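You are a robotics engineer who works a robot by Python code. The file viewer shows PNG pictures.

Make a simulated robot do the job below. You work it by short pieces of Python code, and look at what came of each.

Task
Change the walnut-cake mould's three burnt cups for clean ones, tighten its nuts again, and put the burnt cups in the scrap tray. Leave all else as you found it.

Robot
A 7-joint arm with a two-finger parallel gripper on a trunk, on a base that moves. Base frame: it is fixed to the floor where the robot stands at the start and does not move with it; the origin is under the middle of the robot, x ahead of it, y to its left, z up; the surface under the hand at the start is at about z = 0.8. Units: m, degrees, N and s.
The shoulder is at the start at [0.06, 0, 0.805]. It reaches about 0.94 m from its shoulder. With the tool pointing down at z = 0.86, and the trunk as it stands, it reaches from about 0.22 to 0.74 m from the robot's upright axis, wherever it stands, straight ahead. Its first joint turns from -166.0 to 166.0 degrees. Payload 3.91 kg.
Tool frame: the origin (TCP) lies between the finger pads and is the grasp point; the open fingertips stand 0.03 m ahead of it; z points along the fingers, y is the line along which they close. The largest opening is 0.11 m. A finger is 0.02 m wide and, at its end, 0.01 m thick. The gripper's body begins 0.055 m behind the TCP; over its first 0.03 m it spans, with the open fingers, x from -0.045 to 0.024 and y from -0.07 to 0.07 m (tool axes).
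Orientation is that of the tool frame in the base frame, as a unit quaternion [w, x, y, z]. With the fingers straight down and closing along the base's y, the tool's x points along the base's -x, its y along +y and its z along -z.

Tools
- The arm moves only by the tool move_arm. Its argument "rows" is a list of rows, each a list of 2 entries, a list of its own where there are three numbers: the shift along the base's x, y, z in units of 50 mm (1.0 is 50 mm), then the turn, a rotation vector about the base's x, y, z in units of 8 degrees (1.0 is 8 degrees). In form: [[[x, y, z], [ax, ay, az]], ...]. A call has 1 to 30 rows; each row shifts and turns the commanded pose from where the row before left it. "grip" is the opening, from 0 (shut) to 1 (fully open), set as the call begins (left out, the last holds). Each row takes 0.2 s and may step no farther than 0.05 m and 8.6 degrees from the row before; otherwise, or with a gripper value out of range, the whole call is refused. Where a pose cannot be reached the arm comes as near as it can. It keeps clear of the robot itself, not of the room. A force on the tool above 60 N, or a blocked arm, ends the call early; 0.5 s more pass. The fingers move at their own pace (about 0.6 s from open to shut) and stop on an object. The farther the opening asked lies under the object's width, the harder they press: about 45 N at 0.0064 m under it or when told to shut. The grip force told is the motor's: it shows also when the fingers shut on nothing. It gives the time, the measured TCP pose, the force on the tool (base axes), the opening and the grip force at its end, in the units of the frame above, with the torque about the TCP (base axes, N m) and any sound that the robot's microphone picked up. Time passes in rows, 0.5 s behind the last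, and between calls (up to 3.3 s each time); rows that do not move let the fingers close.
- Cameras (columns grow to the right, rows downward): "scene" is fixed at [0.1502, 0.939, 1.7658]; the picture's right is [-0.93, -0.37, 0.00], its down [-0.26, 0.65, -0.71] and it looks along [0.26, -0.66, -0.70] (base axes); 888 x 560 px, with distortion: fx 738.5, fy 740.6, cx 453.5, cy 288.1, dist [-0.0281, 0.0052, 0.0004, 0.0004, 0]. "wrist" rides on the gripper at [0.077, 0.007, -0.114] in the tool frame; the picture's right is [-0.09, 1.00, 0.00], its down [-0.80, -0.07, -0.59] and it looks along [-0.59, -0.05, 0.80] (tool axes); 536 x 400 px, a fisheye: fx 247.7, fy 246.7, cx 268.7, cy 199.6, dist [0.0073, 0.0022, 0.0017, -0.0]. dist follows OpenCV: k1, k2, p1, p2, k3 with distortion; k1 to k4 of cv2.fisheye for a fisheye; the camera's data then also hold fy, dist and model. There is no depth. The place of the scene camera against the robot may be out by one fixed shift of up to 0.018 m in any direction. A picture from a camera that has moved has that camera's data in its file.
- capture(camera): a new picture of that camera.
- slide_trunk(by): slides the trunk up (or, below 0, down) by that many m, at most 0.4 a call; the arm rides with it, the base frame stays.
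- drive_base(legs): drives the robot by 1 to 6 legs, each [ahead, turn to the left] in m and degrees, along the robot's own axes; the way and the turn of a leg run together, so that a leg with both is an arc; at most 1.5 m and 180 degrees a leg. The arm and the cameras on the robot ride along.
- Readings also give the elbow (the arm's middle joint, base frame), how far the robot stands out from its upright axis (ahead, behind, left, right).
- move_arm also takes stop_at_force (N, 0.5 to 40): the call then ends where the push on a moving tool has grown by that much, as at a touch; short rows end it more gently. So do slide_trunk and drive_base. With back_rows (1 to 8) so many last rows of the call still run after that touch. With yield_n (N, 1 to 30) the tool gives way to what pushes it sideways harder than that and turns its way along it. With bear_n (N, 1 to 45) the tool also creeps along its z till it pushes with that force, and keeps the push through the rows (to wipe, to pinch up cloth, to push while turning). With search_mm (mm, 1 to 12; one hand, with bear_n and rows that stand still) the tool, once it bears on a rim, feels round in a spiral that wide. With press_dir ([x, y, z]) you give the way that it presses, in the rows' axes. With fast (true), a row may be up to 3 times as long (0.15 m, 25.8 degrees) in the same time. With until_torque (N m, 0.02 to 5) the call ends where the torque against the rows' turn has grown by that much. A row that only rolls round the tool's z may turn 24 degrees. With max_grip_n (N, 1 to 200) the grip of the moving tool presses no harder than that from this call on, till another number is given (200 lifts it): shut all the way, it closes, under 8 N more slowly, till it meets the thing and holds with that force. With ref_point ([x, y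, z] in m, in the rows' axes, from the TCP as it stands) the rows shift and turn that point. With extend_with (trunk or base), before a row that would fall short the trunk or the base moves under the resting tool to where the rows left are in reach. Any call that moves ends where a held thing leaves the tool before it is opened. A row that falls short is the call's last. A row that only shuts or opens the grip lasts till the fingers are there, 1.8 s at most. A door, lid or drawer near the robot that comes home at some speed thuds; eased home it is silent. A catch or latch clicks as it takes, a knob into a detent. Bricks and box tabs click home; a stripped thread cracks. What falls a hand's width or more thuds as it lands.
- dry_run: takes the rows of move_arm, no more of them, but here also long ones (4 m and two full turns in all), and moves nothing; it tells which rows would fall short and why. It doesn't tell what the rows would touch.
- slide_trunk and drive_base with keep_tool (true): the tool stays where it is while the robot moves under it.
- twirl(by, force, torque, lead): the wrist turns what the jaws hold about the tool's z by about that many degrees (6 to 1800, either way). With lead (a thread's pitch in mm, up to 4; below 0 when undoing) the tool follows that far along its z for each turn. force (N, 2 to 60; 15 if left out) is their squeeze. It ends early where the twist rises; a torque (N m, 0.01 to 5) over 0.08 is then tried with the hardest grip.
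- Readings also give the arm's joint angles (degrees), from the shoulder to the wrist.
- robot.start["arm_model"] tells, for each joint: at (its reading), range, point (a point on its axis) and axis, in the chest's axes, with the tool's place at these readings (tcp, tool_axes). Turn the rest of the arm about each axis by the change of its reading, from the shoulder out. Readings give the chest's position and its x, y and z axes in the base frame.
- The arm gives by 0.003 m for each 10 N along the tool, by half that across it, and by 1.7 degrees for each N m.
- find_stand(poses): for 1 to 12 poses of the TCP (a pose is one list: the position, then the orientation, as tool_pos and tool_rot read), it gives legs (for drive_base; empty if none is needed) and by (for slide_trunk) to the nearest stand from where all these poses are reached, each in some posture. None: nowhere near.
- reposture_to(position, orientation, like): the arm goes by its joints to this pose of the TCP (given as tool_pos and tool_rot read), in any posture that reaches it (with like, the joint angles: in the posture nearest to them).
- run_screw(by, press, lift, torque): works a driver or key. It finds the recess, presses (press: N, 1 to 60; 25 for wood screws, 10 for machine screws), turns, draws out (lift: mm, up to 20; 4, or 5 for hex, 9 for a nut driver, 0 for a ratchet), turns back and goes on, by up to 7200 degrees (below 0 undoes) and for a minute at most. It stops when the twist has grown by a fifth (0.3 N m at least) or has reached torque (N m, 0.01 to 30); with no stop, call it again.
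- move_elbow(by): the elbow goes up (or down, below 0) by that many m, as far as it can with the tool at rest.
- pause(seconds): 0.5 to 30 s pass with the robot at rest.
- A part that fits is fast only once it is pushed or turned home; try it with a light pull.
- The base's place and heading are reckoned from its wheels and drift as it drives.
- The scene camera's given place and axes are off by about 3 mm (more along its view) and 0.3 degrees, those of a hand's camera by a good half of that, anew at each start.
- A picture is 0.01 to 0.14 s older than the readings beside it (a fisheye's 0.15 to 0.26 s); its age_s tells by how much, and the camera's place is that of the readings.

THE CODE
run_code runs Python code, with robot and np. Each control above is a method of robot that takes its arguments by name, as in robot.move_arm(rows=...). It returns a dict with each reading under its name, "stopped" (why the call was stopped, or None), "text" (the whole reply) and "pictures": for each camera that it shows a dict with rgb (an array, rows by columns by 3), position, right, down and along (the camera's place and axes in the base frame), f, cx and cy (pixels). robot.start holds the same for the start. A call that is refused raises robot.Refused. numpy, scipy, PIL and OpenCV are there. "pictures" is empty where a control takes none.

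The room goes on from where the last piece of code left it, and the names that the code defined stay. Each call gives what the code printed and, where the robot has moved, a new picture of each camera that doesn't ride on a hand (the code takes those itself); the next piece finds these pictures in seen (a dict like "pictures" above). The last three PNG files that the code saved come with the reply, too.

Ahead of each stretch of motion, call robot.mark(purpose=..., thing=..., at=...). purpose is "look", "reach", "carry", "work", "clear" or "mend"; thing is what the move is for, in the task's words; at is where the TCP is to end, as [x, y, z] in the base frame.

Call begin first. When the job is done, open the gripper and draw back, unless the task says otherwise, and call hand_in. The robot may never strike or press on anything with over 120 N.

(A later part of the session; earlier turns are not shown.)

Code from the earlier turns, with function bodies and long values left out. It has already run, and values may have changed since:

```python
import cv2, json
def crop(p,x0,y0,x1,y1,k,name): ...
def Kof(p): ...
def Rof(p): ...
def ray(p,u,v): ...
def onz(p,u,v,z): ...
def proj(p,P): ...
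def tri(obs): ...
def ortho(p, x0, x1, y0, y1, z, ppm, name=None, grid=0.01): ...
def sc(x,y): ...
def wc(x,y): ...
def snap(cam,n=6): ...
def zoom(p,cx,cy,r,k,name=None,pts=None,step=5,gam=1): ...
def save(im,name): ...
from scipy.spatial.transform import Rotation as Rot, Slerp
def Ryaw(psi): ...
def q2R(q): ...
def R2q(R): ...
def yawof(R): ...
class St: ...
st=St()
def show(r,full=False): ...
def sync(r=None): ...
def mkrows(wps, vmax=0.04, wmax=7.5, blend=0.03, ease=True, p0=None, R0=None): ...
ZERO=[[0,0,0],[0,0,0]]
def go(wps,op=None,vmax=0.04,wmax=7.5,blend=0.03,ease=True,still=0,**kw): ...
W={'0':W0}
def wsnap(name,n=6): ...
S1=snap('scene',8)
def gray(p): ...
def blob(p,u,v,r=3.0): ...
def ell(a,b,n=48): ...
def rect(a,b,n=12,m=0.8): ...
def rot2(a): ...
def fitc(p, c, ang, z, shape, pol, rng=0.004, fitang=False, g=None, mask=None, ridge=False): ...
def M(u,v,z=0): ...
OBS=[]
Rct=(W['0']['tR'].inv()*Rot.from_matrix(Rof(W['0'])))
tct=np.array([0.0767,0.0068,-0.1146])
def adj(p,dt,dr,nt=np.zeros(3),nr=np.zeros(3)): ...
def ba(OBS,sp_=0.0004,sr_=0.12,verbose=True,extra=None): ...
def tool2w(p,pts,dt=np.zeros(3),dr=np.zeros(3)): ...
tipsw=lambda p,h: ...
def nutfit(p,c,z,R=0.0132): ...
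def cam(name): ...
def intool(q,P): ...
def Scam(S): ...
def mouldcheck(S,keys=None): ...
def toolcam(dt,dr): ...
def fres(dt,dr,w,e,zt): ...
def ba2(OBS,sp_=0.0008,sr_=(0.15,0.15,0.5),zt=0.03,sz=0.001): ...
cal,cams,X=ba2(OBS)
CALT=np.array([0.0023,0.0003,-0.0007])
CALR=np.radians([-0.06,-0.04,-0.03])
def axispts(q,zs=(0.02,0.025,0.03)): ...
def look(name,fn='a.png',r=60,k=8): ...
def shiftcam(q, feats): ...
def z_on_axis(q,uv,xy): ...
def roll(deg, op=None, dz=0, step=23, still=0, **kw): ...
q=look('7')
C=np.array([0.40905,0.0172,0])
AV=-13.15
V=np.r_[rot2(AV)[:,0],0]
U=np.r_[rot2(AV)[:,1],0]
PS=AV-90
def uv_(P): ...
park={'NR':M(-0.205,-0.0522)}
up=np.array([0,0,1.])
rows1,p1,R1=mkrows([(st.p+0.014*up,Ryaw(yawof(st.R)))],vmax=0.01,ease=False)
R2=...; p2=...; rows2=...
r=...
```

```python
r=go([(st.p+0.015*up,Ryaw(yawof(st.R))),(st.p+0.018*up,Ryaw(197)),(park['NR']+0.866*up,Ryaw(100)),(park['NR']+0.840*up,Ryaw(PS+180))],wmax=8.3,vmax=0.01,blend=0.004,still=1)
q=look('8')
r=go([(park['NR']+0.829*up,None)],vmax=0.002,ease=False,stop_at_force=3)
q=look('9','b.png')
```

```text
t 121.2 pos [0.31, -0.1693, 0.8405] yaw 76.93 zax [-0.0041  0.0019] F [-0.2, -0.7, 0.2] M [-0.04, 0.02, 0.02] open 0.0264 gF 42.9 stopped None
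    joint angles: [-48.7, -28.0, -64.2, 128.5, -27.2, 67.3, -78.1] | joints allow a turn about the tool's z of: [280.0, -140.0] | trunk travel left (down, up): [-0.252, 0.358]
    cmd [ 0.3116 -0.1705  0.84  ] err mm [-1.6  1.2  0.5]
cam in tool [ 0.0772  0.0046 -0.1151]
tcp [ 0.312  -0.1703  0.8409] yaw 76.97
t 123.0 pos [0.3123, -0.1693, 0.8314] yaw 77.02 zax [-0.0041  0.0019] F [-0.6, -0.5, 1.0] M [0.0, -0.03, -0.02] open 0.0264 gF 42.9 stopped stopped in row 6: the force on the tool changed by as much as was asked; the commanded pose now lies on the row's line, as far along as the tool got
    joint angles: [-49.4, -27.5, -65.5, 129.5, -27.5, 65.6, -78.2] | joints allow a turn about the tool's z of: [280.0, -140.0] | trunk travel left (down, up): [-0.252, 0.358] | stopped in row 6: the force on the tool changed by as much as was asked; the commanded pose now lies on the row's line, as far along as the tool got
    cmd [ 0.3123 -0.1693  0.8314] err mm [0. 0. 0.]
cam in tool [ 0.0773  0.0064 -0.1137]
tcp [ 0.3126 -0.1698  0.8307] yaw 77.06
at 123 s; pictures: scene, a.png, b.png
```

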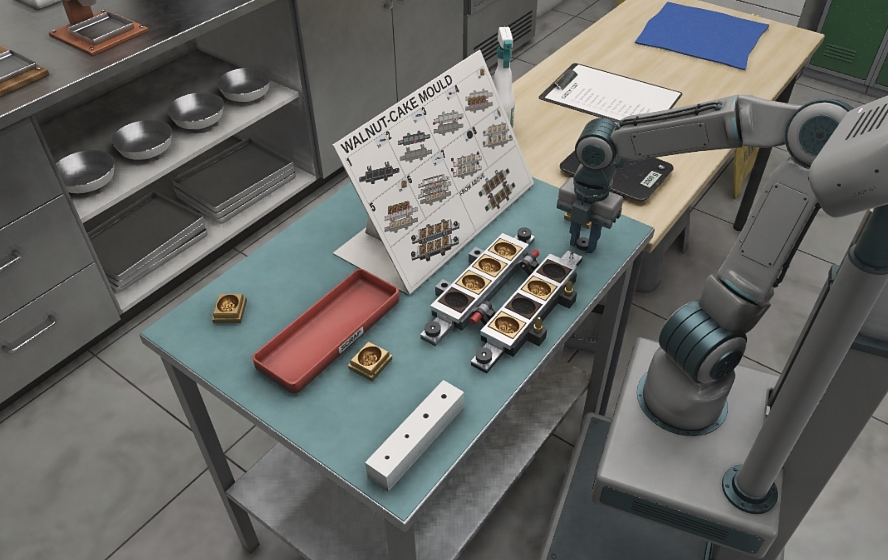

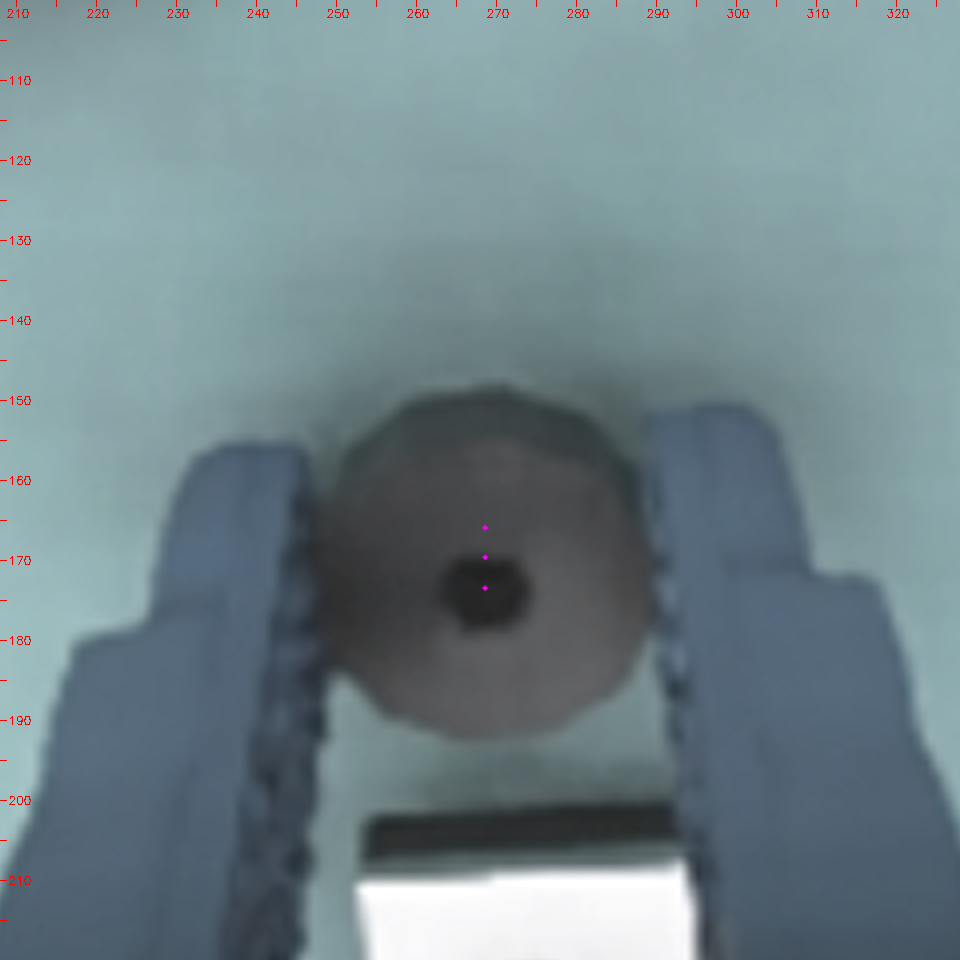

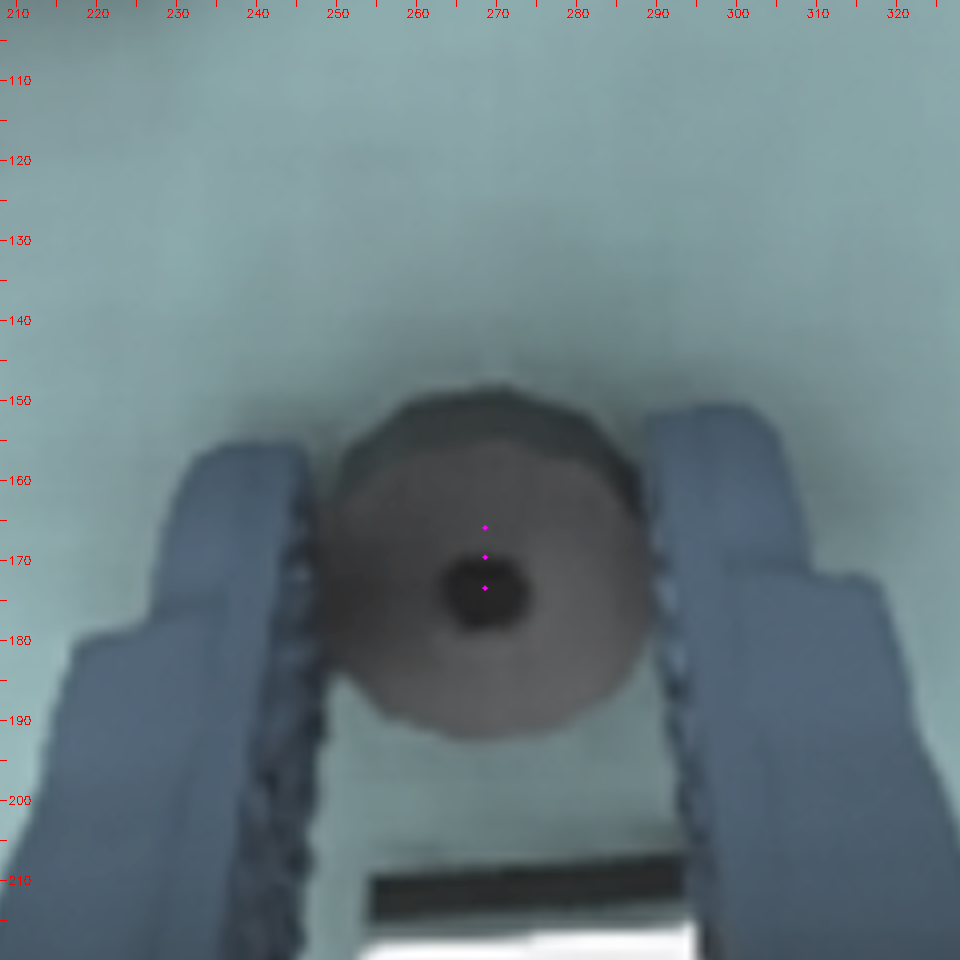

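```python
def go(wps,op=None,vmax=0.04,wmax=8.2,blend=0.03,ease=True,still=0,**kw):
    rows,p,R=mkrows(wps,vmax,wmax,blend,ease); rows+= [ZERO]*still
    if op is not None: kw['grip']=float(min(1,op/0.11))
    assert len(rows)<=30,len(rows)
    r=robot.move_arm(rows=rows,**kw); show(r)
    if r['stopped']:
        m=np.array(r['tool_pos']); d=p-st.p
        if len(wps)==1 and 'as was asked' in r['stopped'] and np.linalg.norm(d)>1e-4:
            t=np.clip((m-st.p)@d/(d@d),0,1); st.R=Slerp([0,1],Rot.concatenate([st.R,R]))(t); st.p=st.p+t*d
        else: sync(r)
    else: st.p,st.R=p,R
    print('    cmd',np.round(st.p,4),'err mm',np.round((np.array(r['tool_pos'])-st.p)*1e3,1))
    return r
def grip(op,n=1,**kw):
    r=robot.move_arm(rows=[ZERO]*n,grip=float(min(1,op/0.11)),**kw); show(r); return r
st.p=np.array([*park['NR'][:2],0.831]); st.R=Ryaw(PS+180)
robot.mark(purpose='clear',thing='near right nut',at=list(map(float,st.p+0.06*up)))
grip(0.040)
q=look('10',None)
f=fitc(q,onz(q,268.7,174,0.812),0,0.812,ell(0.0138,0.0138,48),0,rng=0.0015); print(f['c'],f['d'],f['n'],intool(q,f['c']))
NL=M(0.1525,-0.0522); NR=M(-0.1525,-0.0522); FL=M(0.1525,0.0522); FR=M(-0.1525,0.0522)
robot.mark(purpose='reach',thing='near left nut',at=[*map(float,NL[:2]),0.842])
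r=go([(park['NR']+0.862*up,None),(park['NR']+0.905*up,Ryaw(PS+165)),(M(0,-0.045,0.92),Ryaw(PS+90)),(NL+0.905*up,Ryaw(PS+18)),(NL+0.868*up,Ryaw(PS))],vmax=0.03,still=2,blend=0.04)
q=look('11')
```

```text
t 123.5 pos [0.3123, -0.1693, 0.8314] yaw 77.02 zax [-0.0041  0.0019] F [0.6, 0.0, 0.9] M [0.01, -0.01, 0.01] open 0.0404 gF 0.1 stopped None
    mean force: [0.18, -0.16, -0.07] | joint angles: [-49.4, -27.5, -65.6, 129.5, -27.5, 65.6, -78.2] | joints allow a turn about the tool's z of: [280.0, -140.0] | trunk travel left (down, up): [-0.252, 0.358]
cam in tool [ 0.0773  0.0064 -0.1136]
tcp [ 0.3126 -0.1698  0.8306] yaw 77.06
[ 0.31254435 -0.16950719  0.812     ] [-0.0614318   0.03027489] 43 [-1.96094087e-04  1.28857451e-05  1.85729388e-02]
t 129.0 pos [0.3939, 0.1786, 0.8681] yaw -103.07 zax [-0.0012  0.0016] F [-0.4, -0.1, 0.3] M [-0.01, -0.01, -0.02] open 0.0404 gF 0.0 stopped None
    mean force: [-0.3, 0.34, -0.37] | joint angles: [-29.7, 1.2, -1.6, 113.9, 0.2, 64.9, 131.0] | joints allow a turn about the tool's z of: [40.0, -300.0] | trunk travel left (down, up): [-0.252, 0.358]
    cmd [0.3929 0.1776 0.868 ] err mm [1.  1.  0.1]
cam in tool [ 0.0762  0.0068 -0.1134]
tcp [0.394  0.1779 0.867 ] yaw -102.84
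at 129 s; pictures: scene, a.png
```

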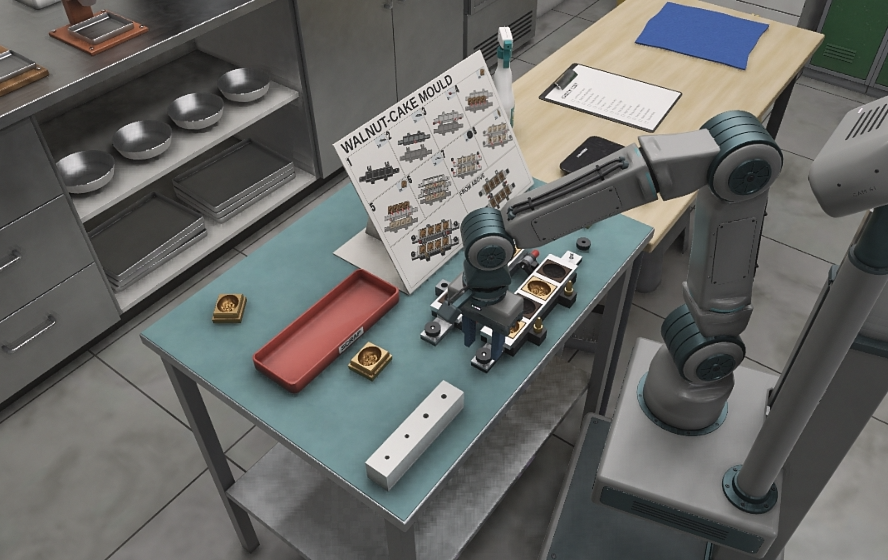

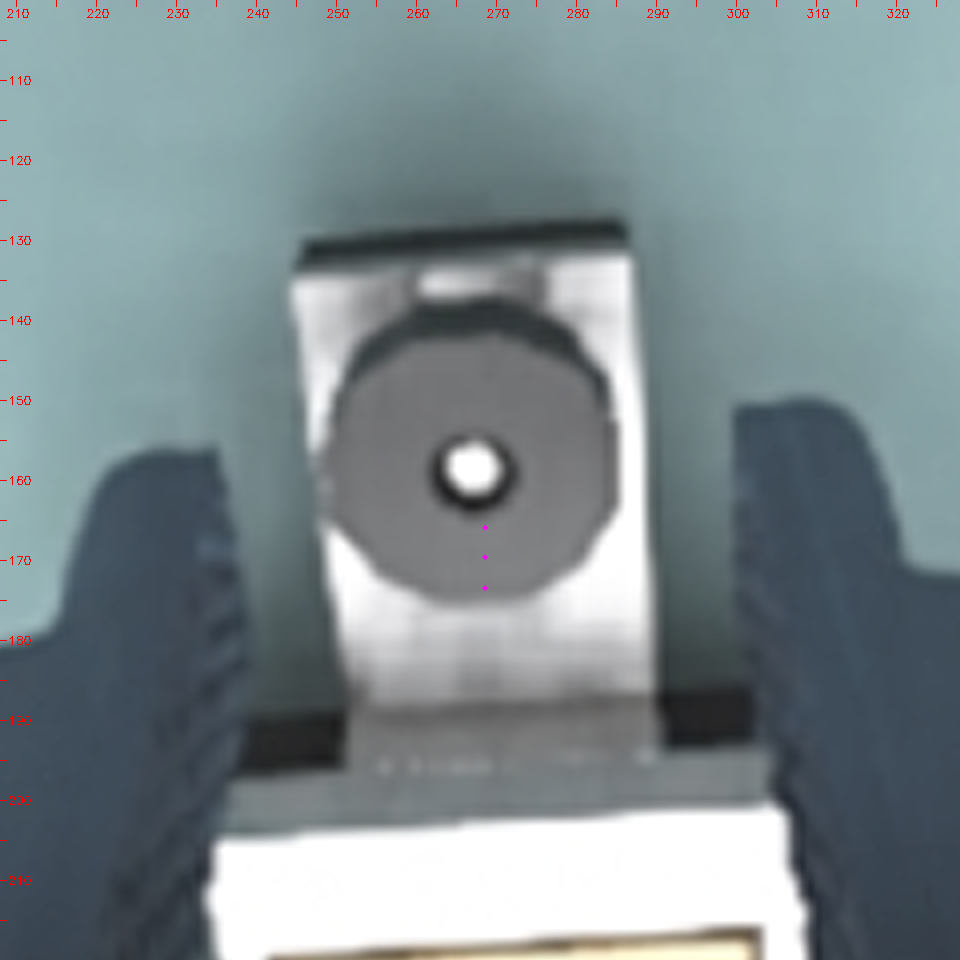

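```python
def camc(name,dz=0):
    # the camera placed by the commanded pose (less noisy than the readings)
    p=W[name]; q=dict(p); Rt=p['cR']; tp=p['cp']+dz*up
    q['position']=tp+Rt.apply(tct+CALT); q['right'],q['down'],q['along']=(Rt*Rot.from_rotvec(CALR)*Rct).as_matrix().T; q['tcp']=tp; q['Rt']=Rt; return q
uvb=blob(W['11'],267,158.5,5); print(uvb)
for qq in (cam('11'),camc('11')):
    P=onz(qq,*uvb,0.8219); print(np.round(P,4),np.round(intool(qq,P)*1e3,1),np.round((P-qq['tcp'])*1e3,1))
OBS.append(('11','NL',np.array(uvb),0.3))
crop(W['11'],0,0,536,400,2,'a.png')
```

```text
(np.float64(267.07319932888555), np.float64(158.4127073820487))
[0.3923 0.1764 0.8219] [-1.9 -1.3 45.1] [ -1.7  -1.5 -45.1]
[0.3911 0.1755 0.8219] [-2.4 -1.3 46.1] [ -1.8  -2.  -46.1]
at 129 s; pictures: a.png
```

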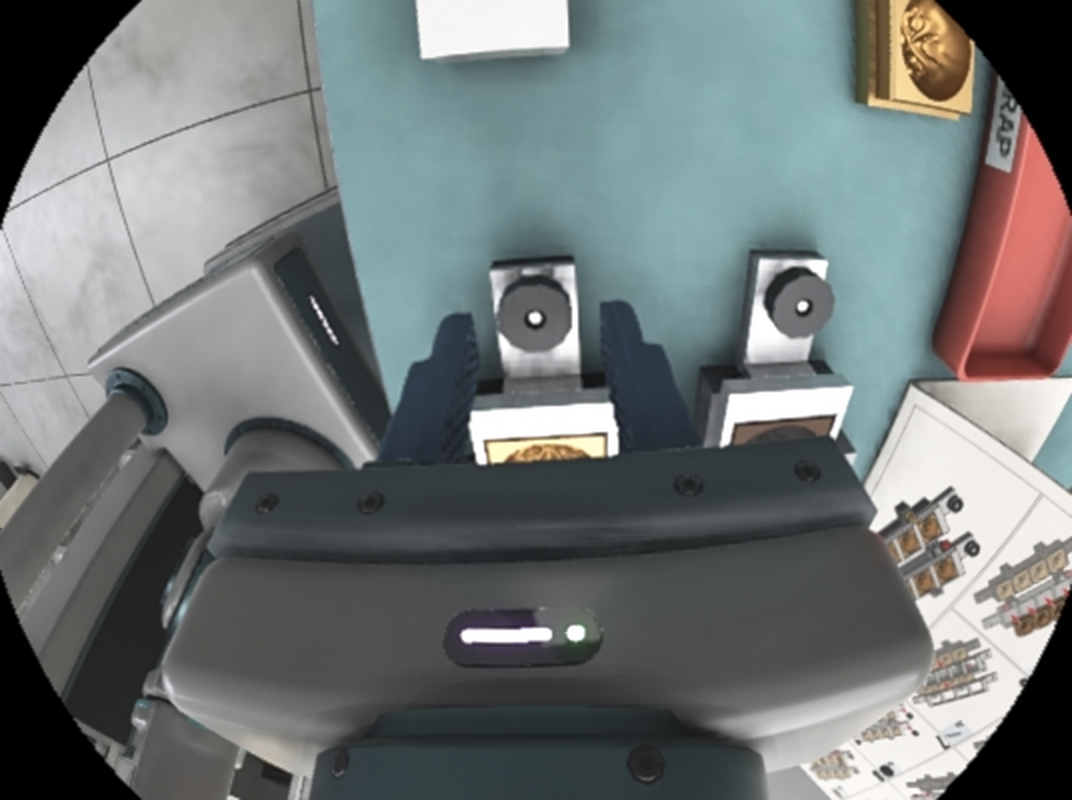

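```python
r=go([([st.p[0]-0.0016,st.p[1]-0.0016,0.842],None)],vmax=0.015,op=0.036,still=2)
q=look('12')
uvb=blob(W['12'],268,173,5); print(uvb)
for qq in (cam('12'),camc('12')):
    P=onz(qq,*uvb,0.8219); print(np.round(P,4),np.round(intool(qq,P)*1e3,1))
```

```text
t 130.3 pos [0.3929, 0.1776, 0.8426] yaw -102.91 zax [-0.0012  0.0016] F [0.1, -0.8, -0.1] M [0.01, 0.0, 0.0] open 0.0363 gF 0.0 stopped None
    mean force: [0.09, -0.37, -0.17] | joint angles: [-29.5, 2.2, -1.6, 117.0, 0.2, 60.7, 130.7] | joints allow a turn about the tool's z of: [40.0, -300.0] | trunk travel left (down, up): [-0.252, 0.358]
    cmd [0.3913 0.176  0.842 ] err mm [1.6 1.6 0.6]
cam in tool [ 0.0758  0.006  -0.1153]
tcp [0.3921 0.1768 0.8434] yaw -102.81
(np.float64(268.06237635525054), np.float64(173.7032705516174))
[0.3915 0.1759 0.8219] [-1.  -0.4 21.5]
[0.3909 0.1759 0.8219] [-0.2 -0.4 20.1]
at 130 s; pictures: scene, a.png
```

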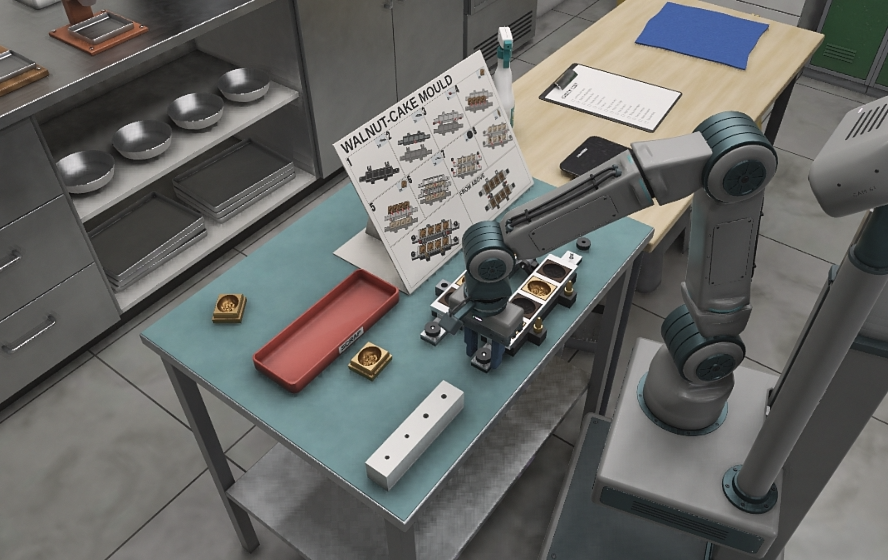

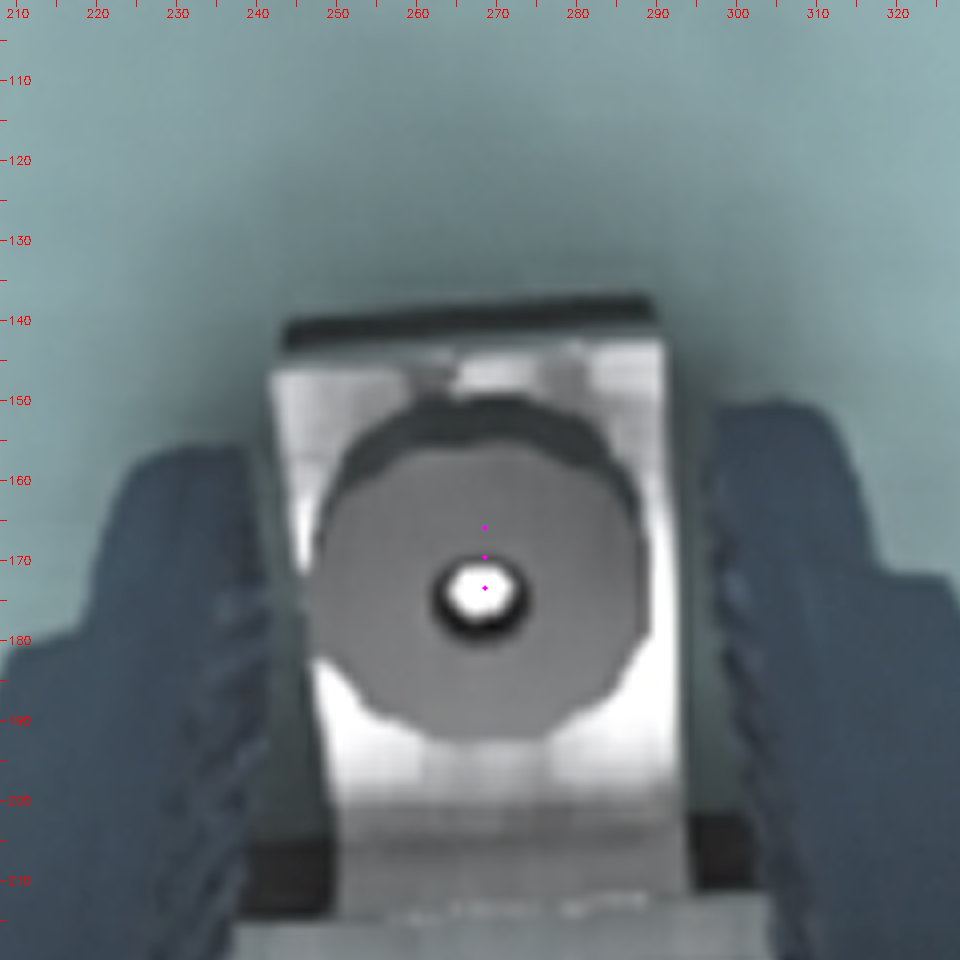

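```python
robot.mark(purpose='work',thing='near left nut',at=[*map(float,st.p[:2]),0.853])
r=robot.twirl(by=-1800,force=25,lead=-1.25); show(r); sync(r)
q=look('13')
```

```text
t 190.8 pos [0.3919, 0.1796, 0.8455] yaw 176.68 zax [-0.0061 -0.0038] F [0.3, -0.1, -0.4] M [0.0, 0.03, -0.03] open 0.0421 gF 0.2 stopped None
    mean force: [0.05, -0.21, 0.08] | joint angles: [-13.8, 2.3, 14.8, 116.5, -0.6, 61.7, -147.8] | trunk travel left (down, up): [-0.252, 0.358] | fingers rolled: -1000.0 | strokes: 6
cam in tool [ 0.0769  0.0091 -0.1149]
tcp [0.3918 0.177  0.8459] yaw 176.78
at 191 s; pictures: scene, a.png
```

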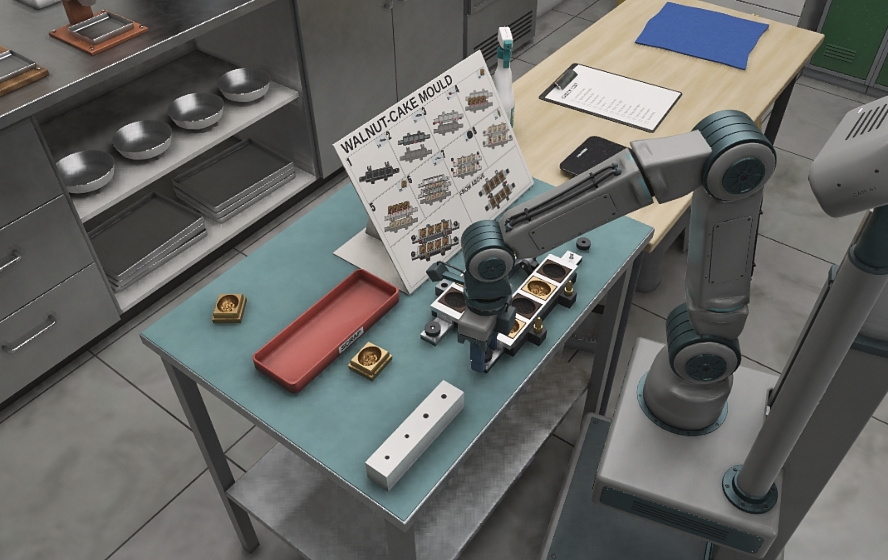

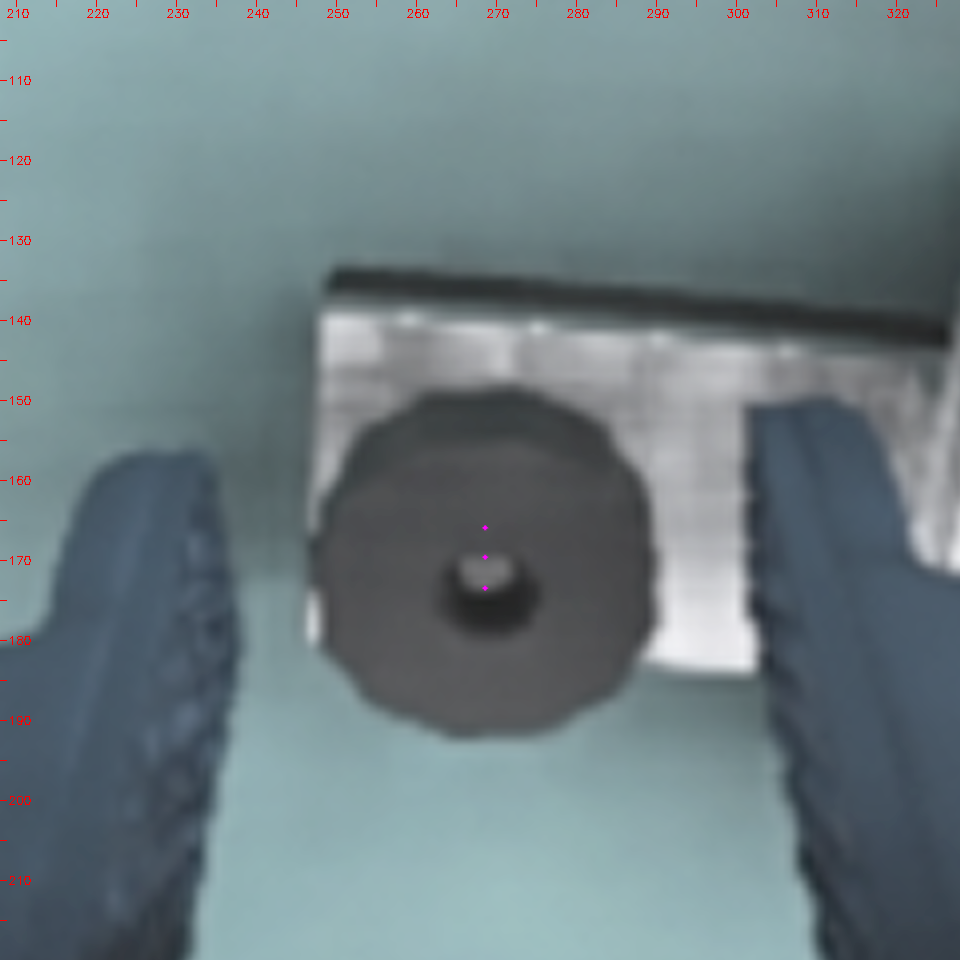

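```python
r=robot.twirl(by=-1080,force=20,lead=-1.25); show(r); sync(r)
q=look('14')
```

```text
t 254.6 pos [0.393, 0.1777, 0.8476] yaw 71.03 zax [-0.013  -0.0093] F [-0.1, 0.1, -0.2] M [0.02, 0.02, 0.0] open 0.0431 gF 0.1 stopped None
    mean force: [-0.07, 0.0, -0.2] | joint angles: [-14.3, 2.5, 14.3, 115.9, -0.8, 62.5, -41.9] | trunk travel left (down, up): [-0.252, 0.358] | fingers rolled: -675.0 | strokes: 6
cam in tool [ 0.0766  0.0055 -0.1139]
tcp [0.3944 0.1775 0.847 ] yaw 70.99
at 255 s; pictures: scene, a.png
```

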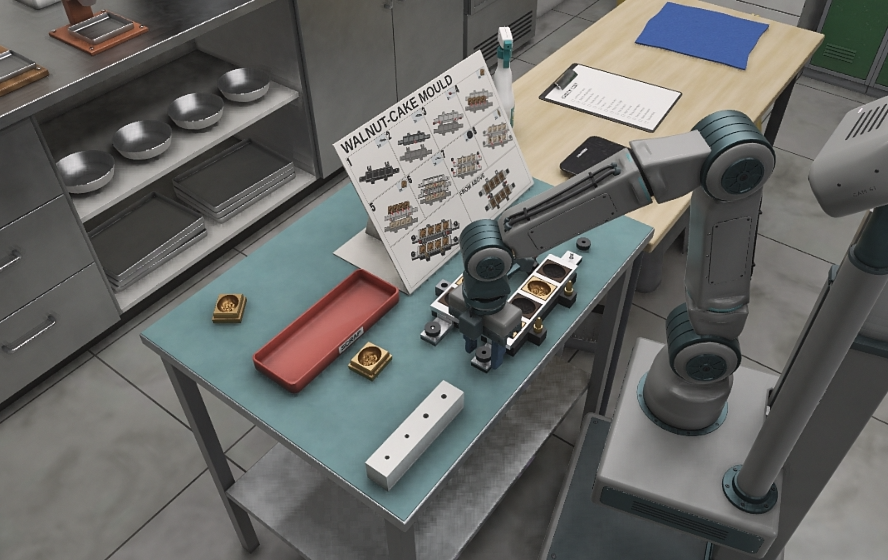

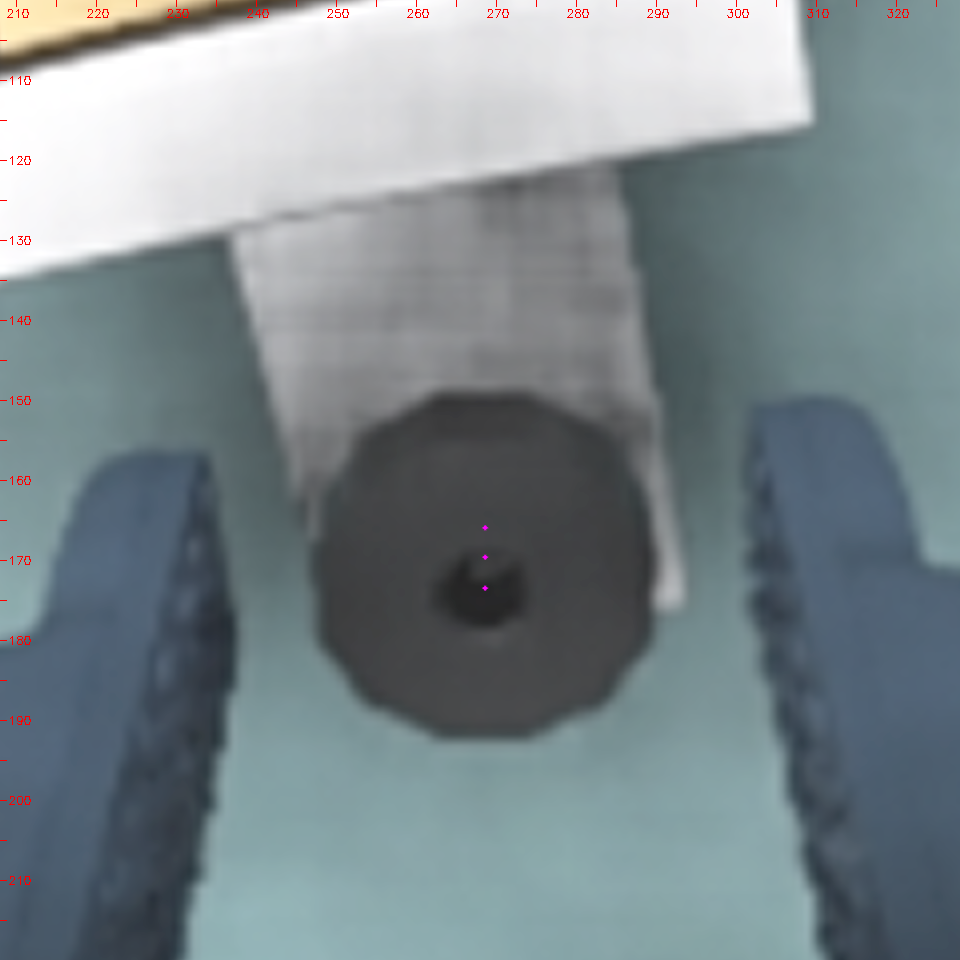

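```python
r=robot.twirl(by=-540,force=20,lead=-1.25); show(r); sync(r)
q=look('15')
```

```text
t 275.4 pos [0.3928, 0.179, 0.8527] yaw -178.62 zax [-0.0099 -0.0101] F [-0.4, 0.9, -0.4] M [-0.01, -0.02, 0.0] open 0.0256 gF 17.3 stopped it has come off its thread and is still held
    joint angles: [-11.3, 2.3, 17.5, 115.2, -1.0, 63.3, -152.0] | trunk travel left (down, up): [-0.252, 0.358] | fingers rolled: -290.0 | strokes: 3 | stopped: it has come off its thread and is still held
cam in tool [ 0.0771  0.0084 -0.114 ]
tcp [0.3931 0.1773 0.8522] yaw -178.60
at 275 s; pictures: scene, a.png
```

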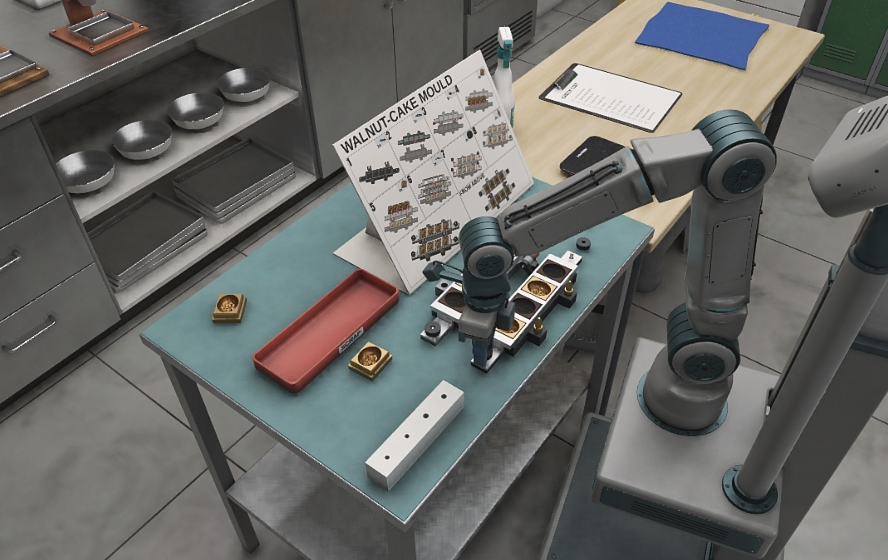

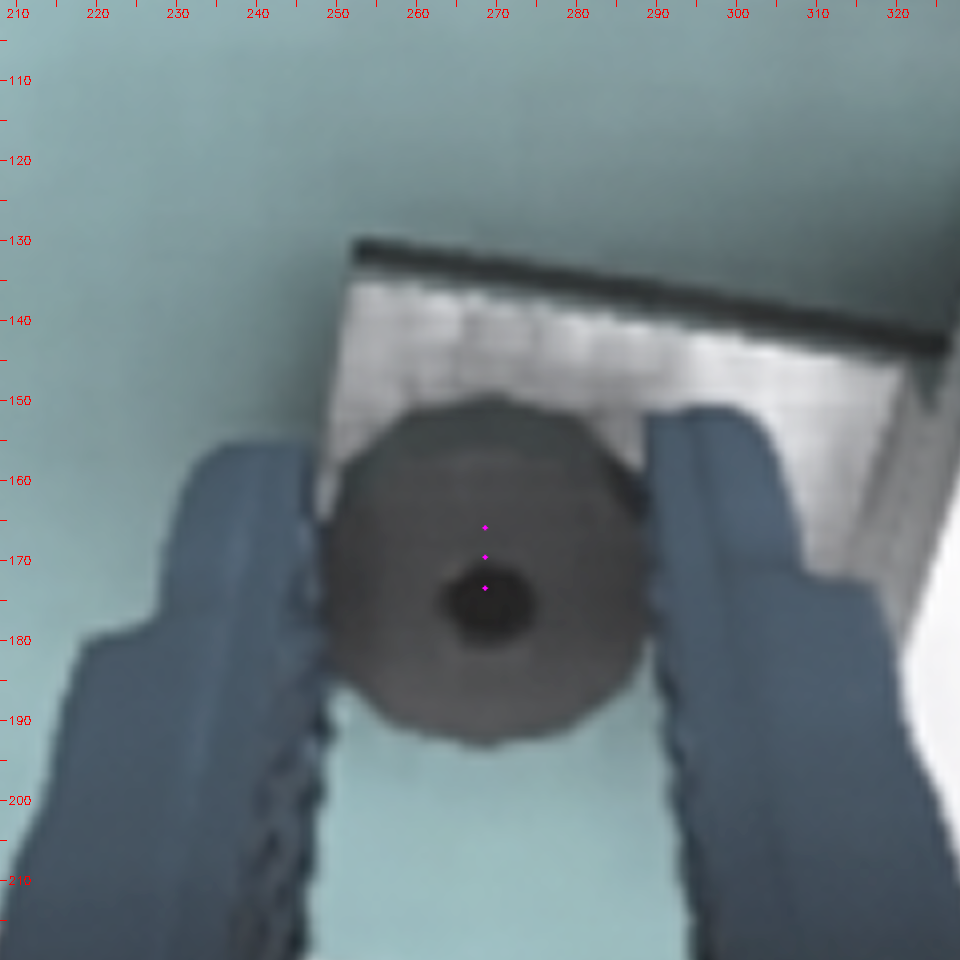

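```python
def orthoM(p,u0,u1,v0,v1,z,ppm,name=None,grid=0.01,gam=1,lab=2):
    us=np.arange(u1,u0,-1/ppm); vs=np.arange(v1,v0,-1/ppm)
    Vv,Uu=np.meshgrid(vs,us,indexing='ij'); P=C+Uu.reshape(-1,1)*U+Vv.reshape(-1,1)*V+z*up
    uv=proj(p,P).reshape(Vv.shape+(2,)).astype(np.float32)
    im=cv2.remap(p['rgb'],uv[...,0],uv[...,1],cv2.INTER_CUBIC)
    if gam!=1: im=(255*(im/255.)**gam).astype(np.uint8)
    for g in np.arange(np.ceil(v0/grid),v1/grid):
        r=int(round((v1-g*grid)*ppm)); cv2.line(im,(0,r),(10,r),(255,0,0),1); cv2.putText(im,'%.3f'%(g*grid),(12,r+4),0,0.35,(255,0,0),1)
    for g in np.arange(np.ceil(u0/grid),u1/grid):
        c=int(round((u1-g*grid)*ppm)); cv2.line(im,(c,0),(c,10),(255,0,0),1)
        if g%lab==0: cv2.putText(im,'%.2f'%(g*grid),(c-14,22),0,0.35,(255,0,0),1)
    if name: save(im,name)
    return im
orthoM(Scam(S1),0.05,0.50,-0.16,0.3,0.7995,2400,'a.png',grid=0.02);
orthoM(camc('11'),0.1,0.35,-0.14,0.2,0.7995,3000,'b.png');
print('block top corners',[uv_(tri([(cams['S'],*a),(cams['0'],*b)])[0]) for a,b in [((443.3,379.6),(422.5,110)),((463.8,392.3),(432,87))]],tri([(cams['S'],443.3,379.6),(cams['0'],425.5,111)]))
```

```text
block top corners [(0.2418, -0.0345), (0.2445, -0.0752)] (array([0.42980965, 0.26355729, 0.83897385]), array([0.00038183, 0.00038183]))
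at 275 s; pictures: a.png, b.png
```

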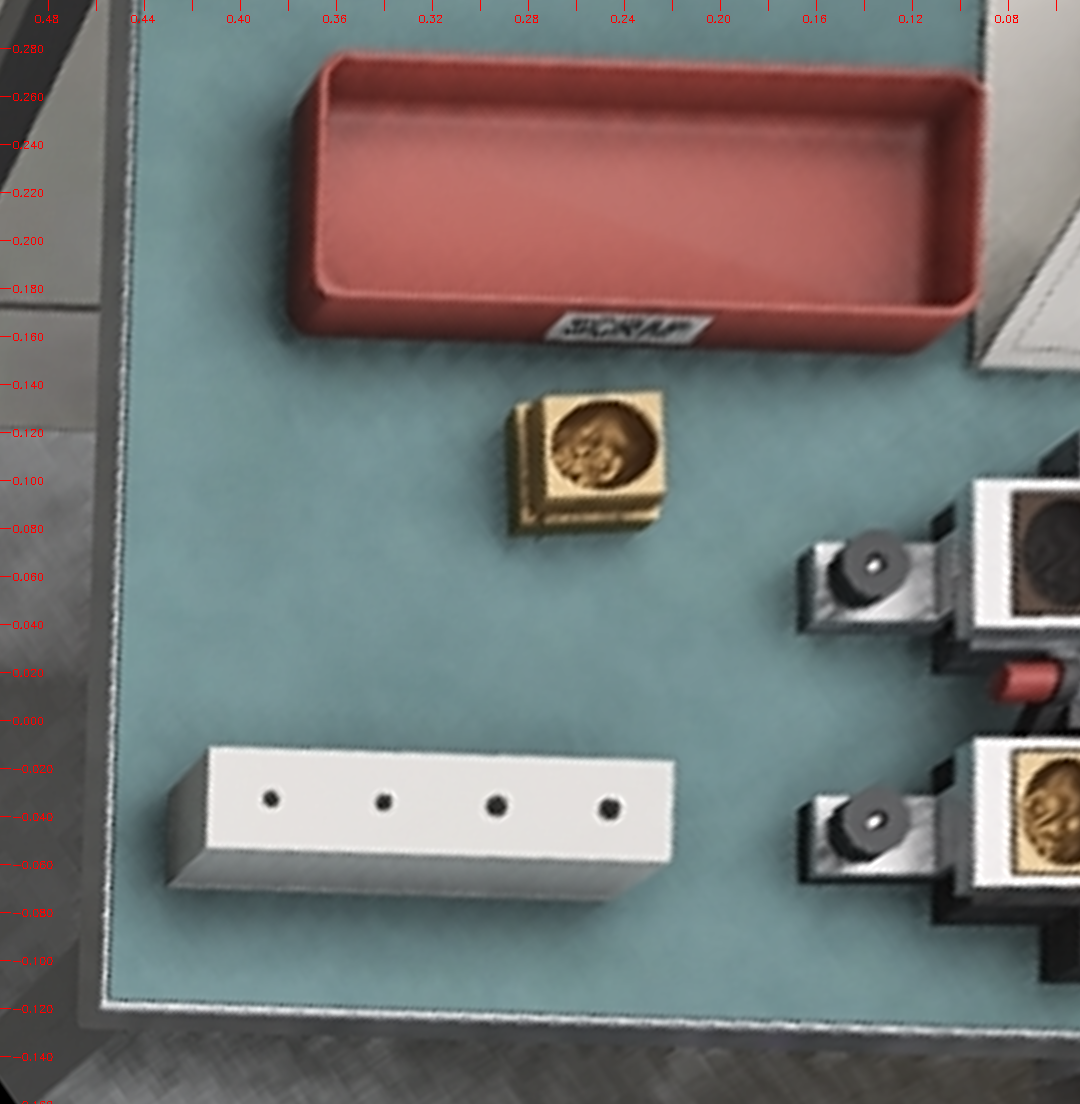

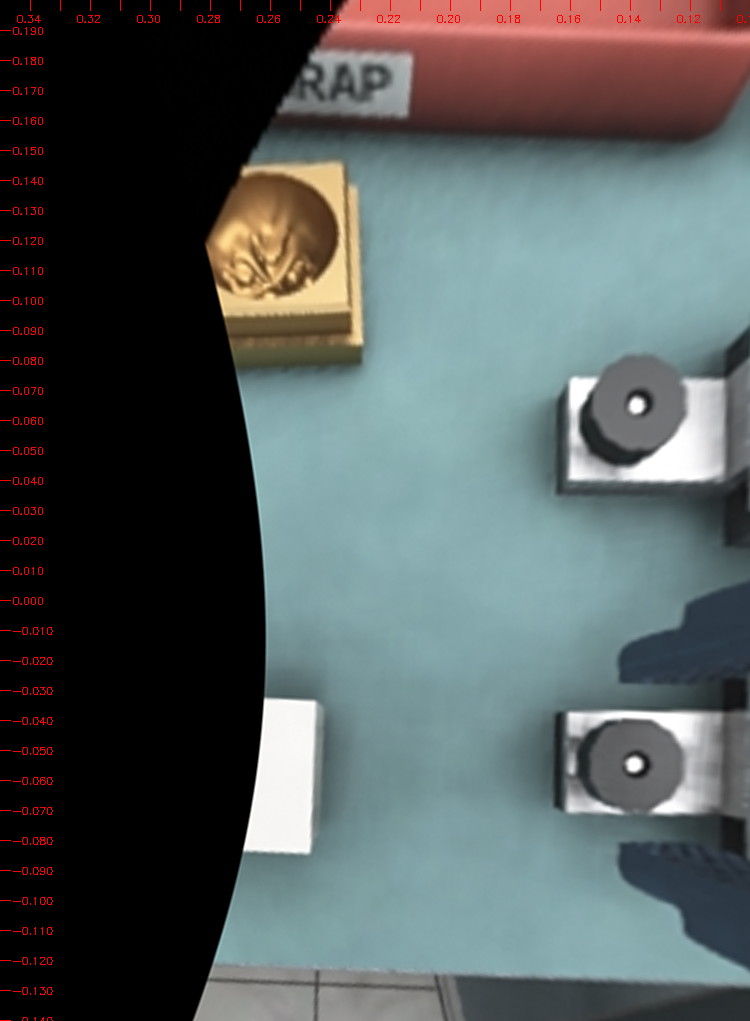

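```python
def sync2(r,q):
    st.p=(np.array(r['tool_pos'])+q['tcp'])/2; st.R=Rot.concatenate([q2R(r['tool_rot']),q['Rt']]).mean()
sync2(r,q); y0=yawof(st.R)%360
park['NL']=M(0.205,-0.065)
robot.mark(purpose='carry',thing='near left nut',at=[*map(float,park['NL'][:2]),0.831])
r=go([(st.p+0.015*up,Ryaw(y0)),(st.p+0.019*up,Ryaw(y0-9)),(park['NL']+0.872*up,Ryaw(PS+200)),(park['NL']+0.860*up,Ryaw(PS+180)),(park['NL']+0.837*up,None)],wmax=8.3,vmax=0.012,blend=0.005)
r=go([(park['NL']+0.828*up,None)],vmax=0.002,ease=False,stop_at_force=3)
q=look('16')
```

```text
t 279.4 pos [0.3928, 0.2313, 0.8373] yaw 76.76 zax [ 0.0028 -0.0003] F [-0.2, -0.3, 0.2] M [-0.02, 0.0, 0.01] open 0.025 gF 43.2 stopped None
    joint angles: [-18.7, 6.9, 17.6, 112.6, -2.5, 60.8, -39.5] | joints allow a turn about the tool's z of: [210.0, -130.0] | trunk travel left (down, up): [-0.252, 0.358]
    cmd [0.3924 0.2316 0.837 ] err mm [ 0.4 -0.3  0.3]
t 281.0 pos [0.3928, 0.2327, 0.8316] yaw 76.76 zax [ 0.0028 -0.0003] F [0.4, 0.0, 0.9] M [-0.01, -0.02, -0.03] open 0.025 gF 43.1 stopped stopped in row 5: the force on the tool changed by as much as was asked; the commanded pose now lies on the row's line, as far along as the tool got
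    joint angles: [-18.7, 7.1, 17.6, 113.3, -2.7, 59.8, -39.3] | joints allow a turn about the tool's z of: [210.0, -130.0] | trunk travel left (down, up): [-0.252, 0.358] | stopped in row 5: the force on the tool changed by as much as was asked; the commanded pose now lies on the row's line, as far along as the tool got
    cmd [0.3924 0.2316 0.8316] err mm [0.4 1.1 0. ]
cam in tool [ 0.0791  0.0072 -0.1142]
tcp [0.3915 0.2305 0.8312] yaw 77.02
at 281 s; pictures: scene, a.png
```

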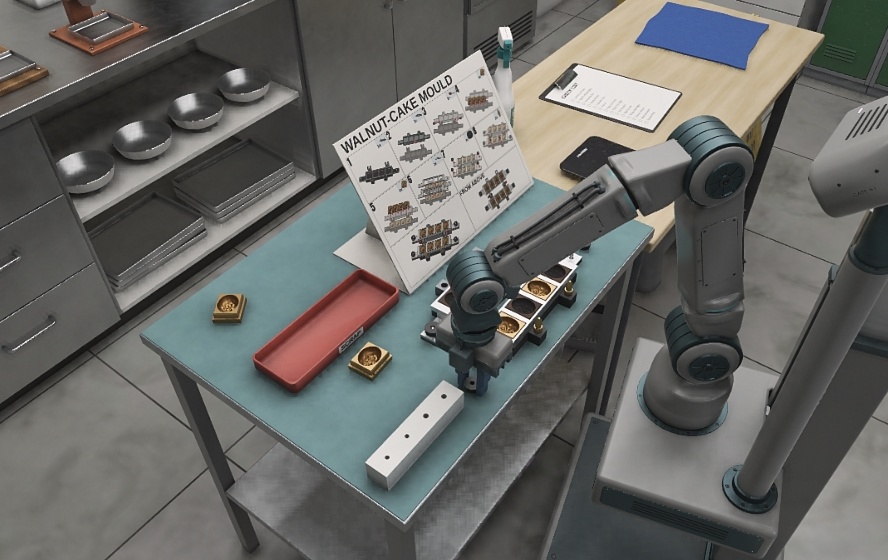

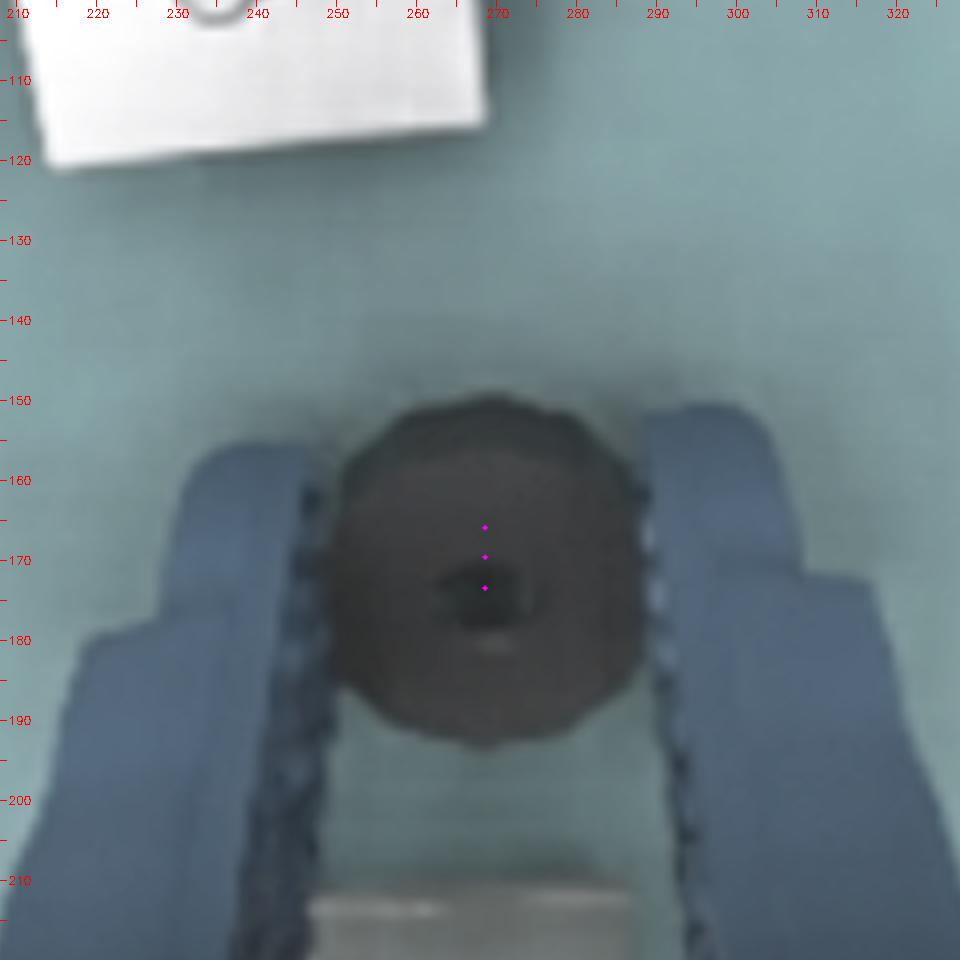

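```python
robot.mark(purpose='clear',thing='near left nut',at=list(map(float,st.p+0.06*up)))
grip(0.040)
q=look('17',None)
NC=M(0,-0.0522)
robot.mark(purpose='reach',thing='near frame of the mould',at=[*map(float,NC[:2]),0.853])
r=go([(park['NL']+0.905*up,None),(NC+0.905*up,None),(NC+0.880*up,None)],op=0.072,vmax=0.035,blend=0.025,still=2)
q=look('18',None); crop(q,0,0,536,400,2.5,'a.png')
S5=snap('scene',6)
```

```text
t 281.7 pos [0.3925, 0.232, 0.8325] yaw 76.76 zax [ 0.0028 -0.0003] F [0.6, 0.4, -0.1] M [0.03, 0.0, 0.04] open 0.0399 gF 0.0 stopped None
    mean force: [-0.03, -0.12, -0.08] | joint angles: [-18.7, 7.1, 17.6, 113.3, -2.7, 59.8, -39.4] | joints allow a turn about the tool's z of: [210.0, -130.0] | trunk travel left (down, up): [-0.252, 0.358]
cam in tool [ 0.0782  0.0075 -0.1142]
tcp [0.3911 0.2309 0.8322] yaw 76.94
t 284.4 pos [0.3589, 0.0297, 0.8807] yaw 76.76 zax [ 0.0028 -0.0003] F [-0.2, 1.1, -0.1] M [-0.03, -0.01, 0.01] open 0.0718 gF 0.1 stopped None
    mean force: [0.36, 0.18, -0.29] | joint angles: [-5.5, -11.4, 0.3, 124.4, 0.0, 66.9, -71.1] | joints allow a turn about the tool's z of: [250.0, -110.0] | trunk travel left (down, up): [-0.252, 0.358]
    cmd [0.3582 0.0291 0.88  ] err mm [0.7 0.6 0.7]
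cam in tool [ 0.0765  0.0064 -0.114 ]
tcp [0.359  0.0298 0.8801] yaw 77.00
at 284 s; pictures: scene, a.png
```

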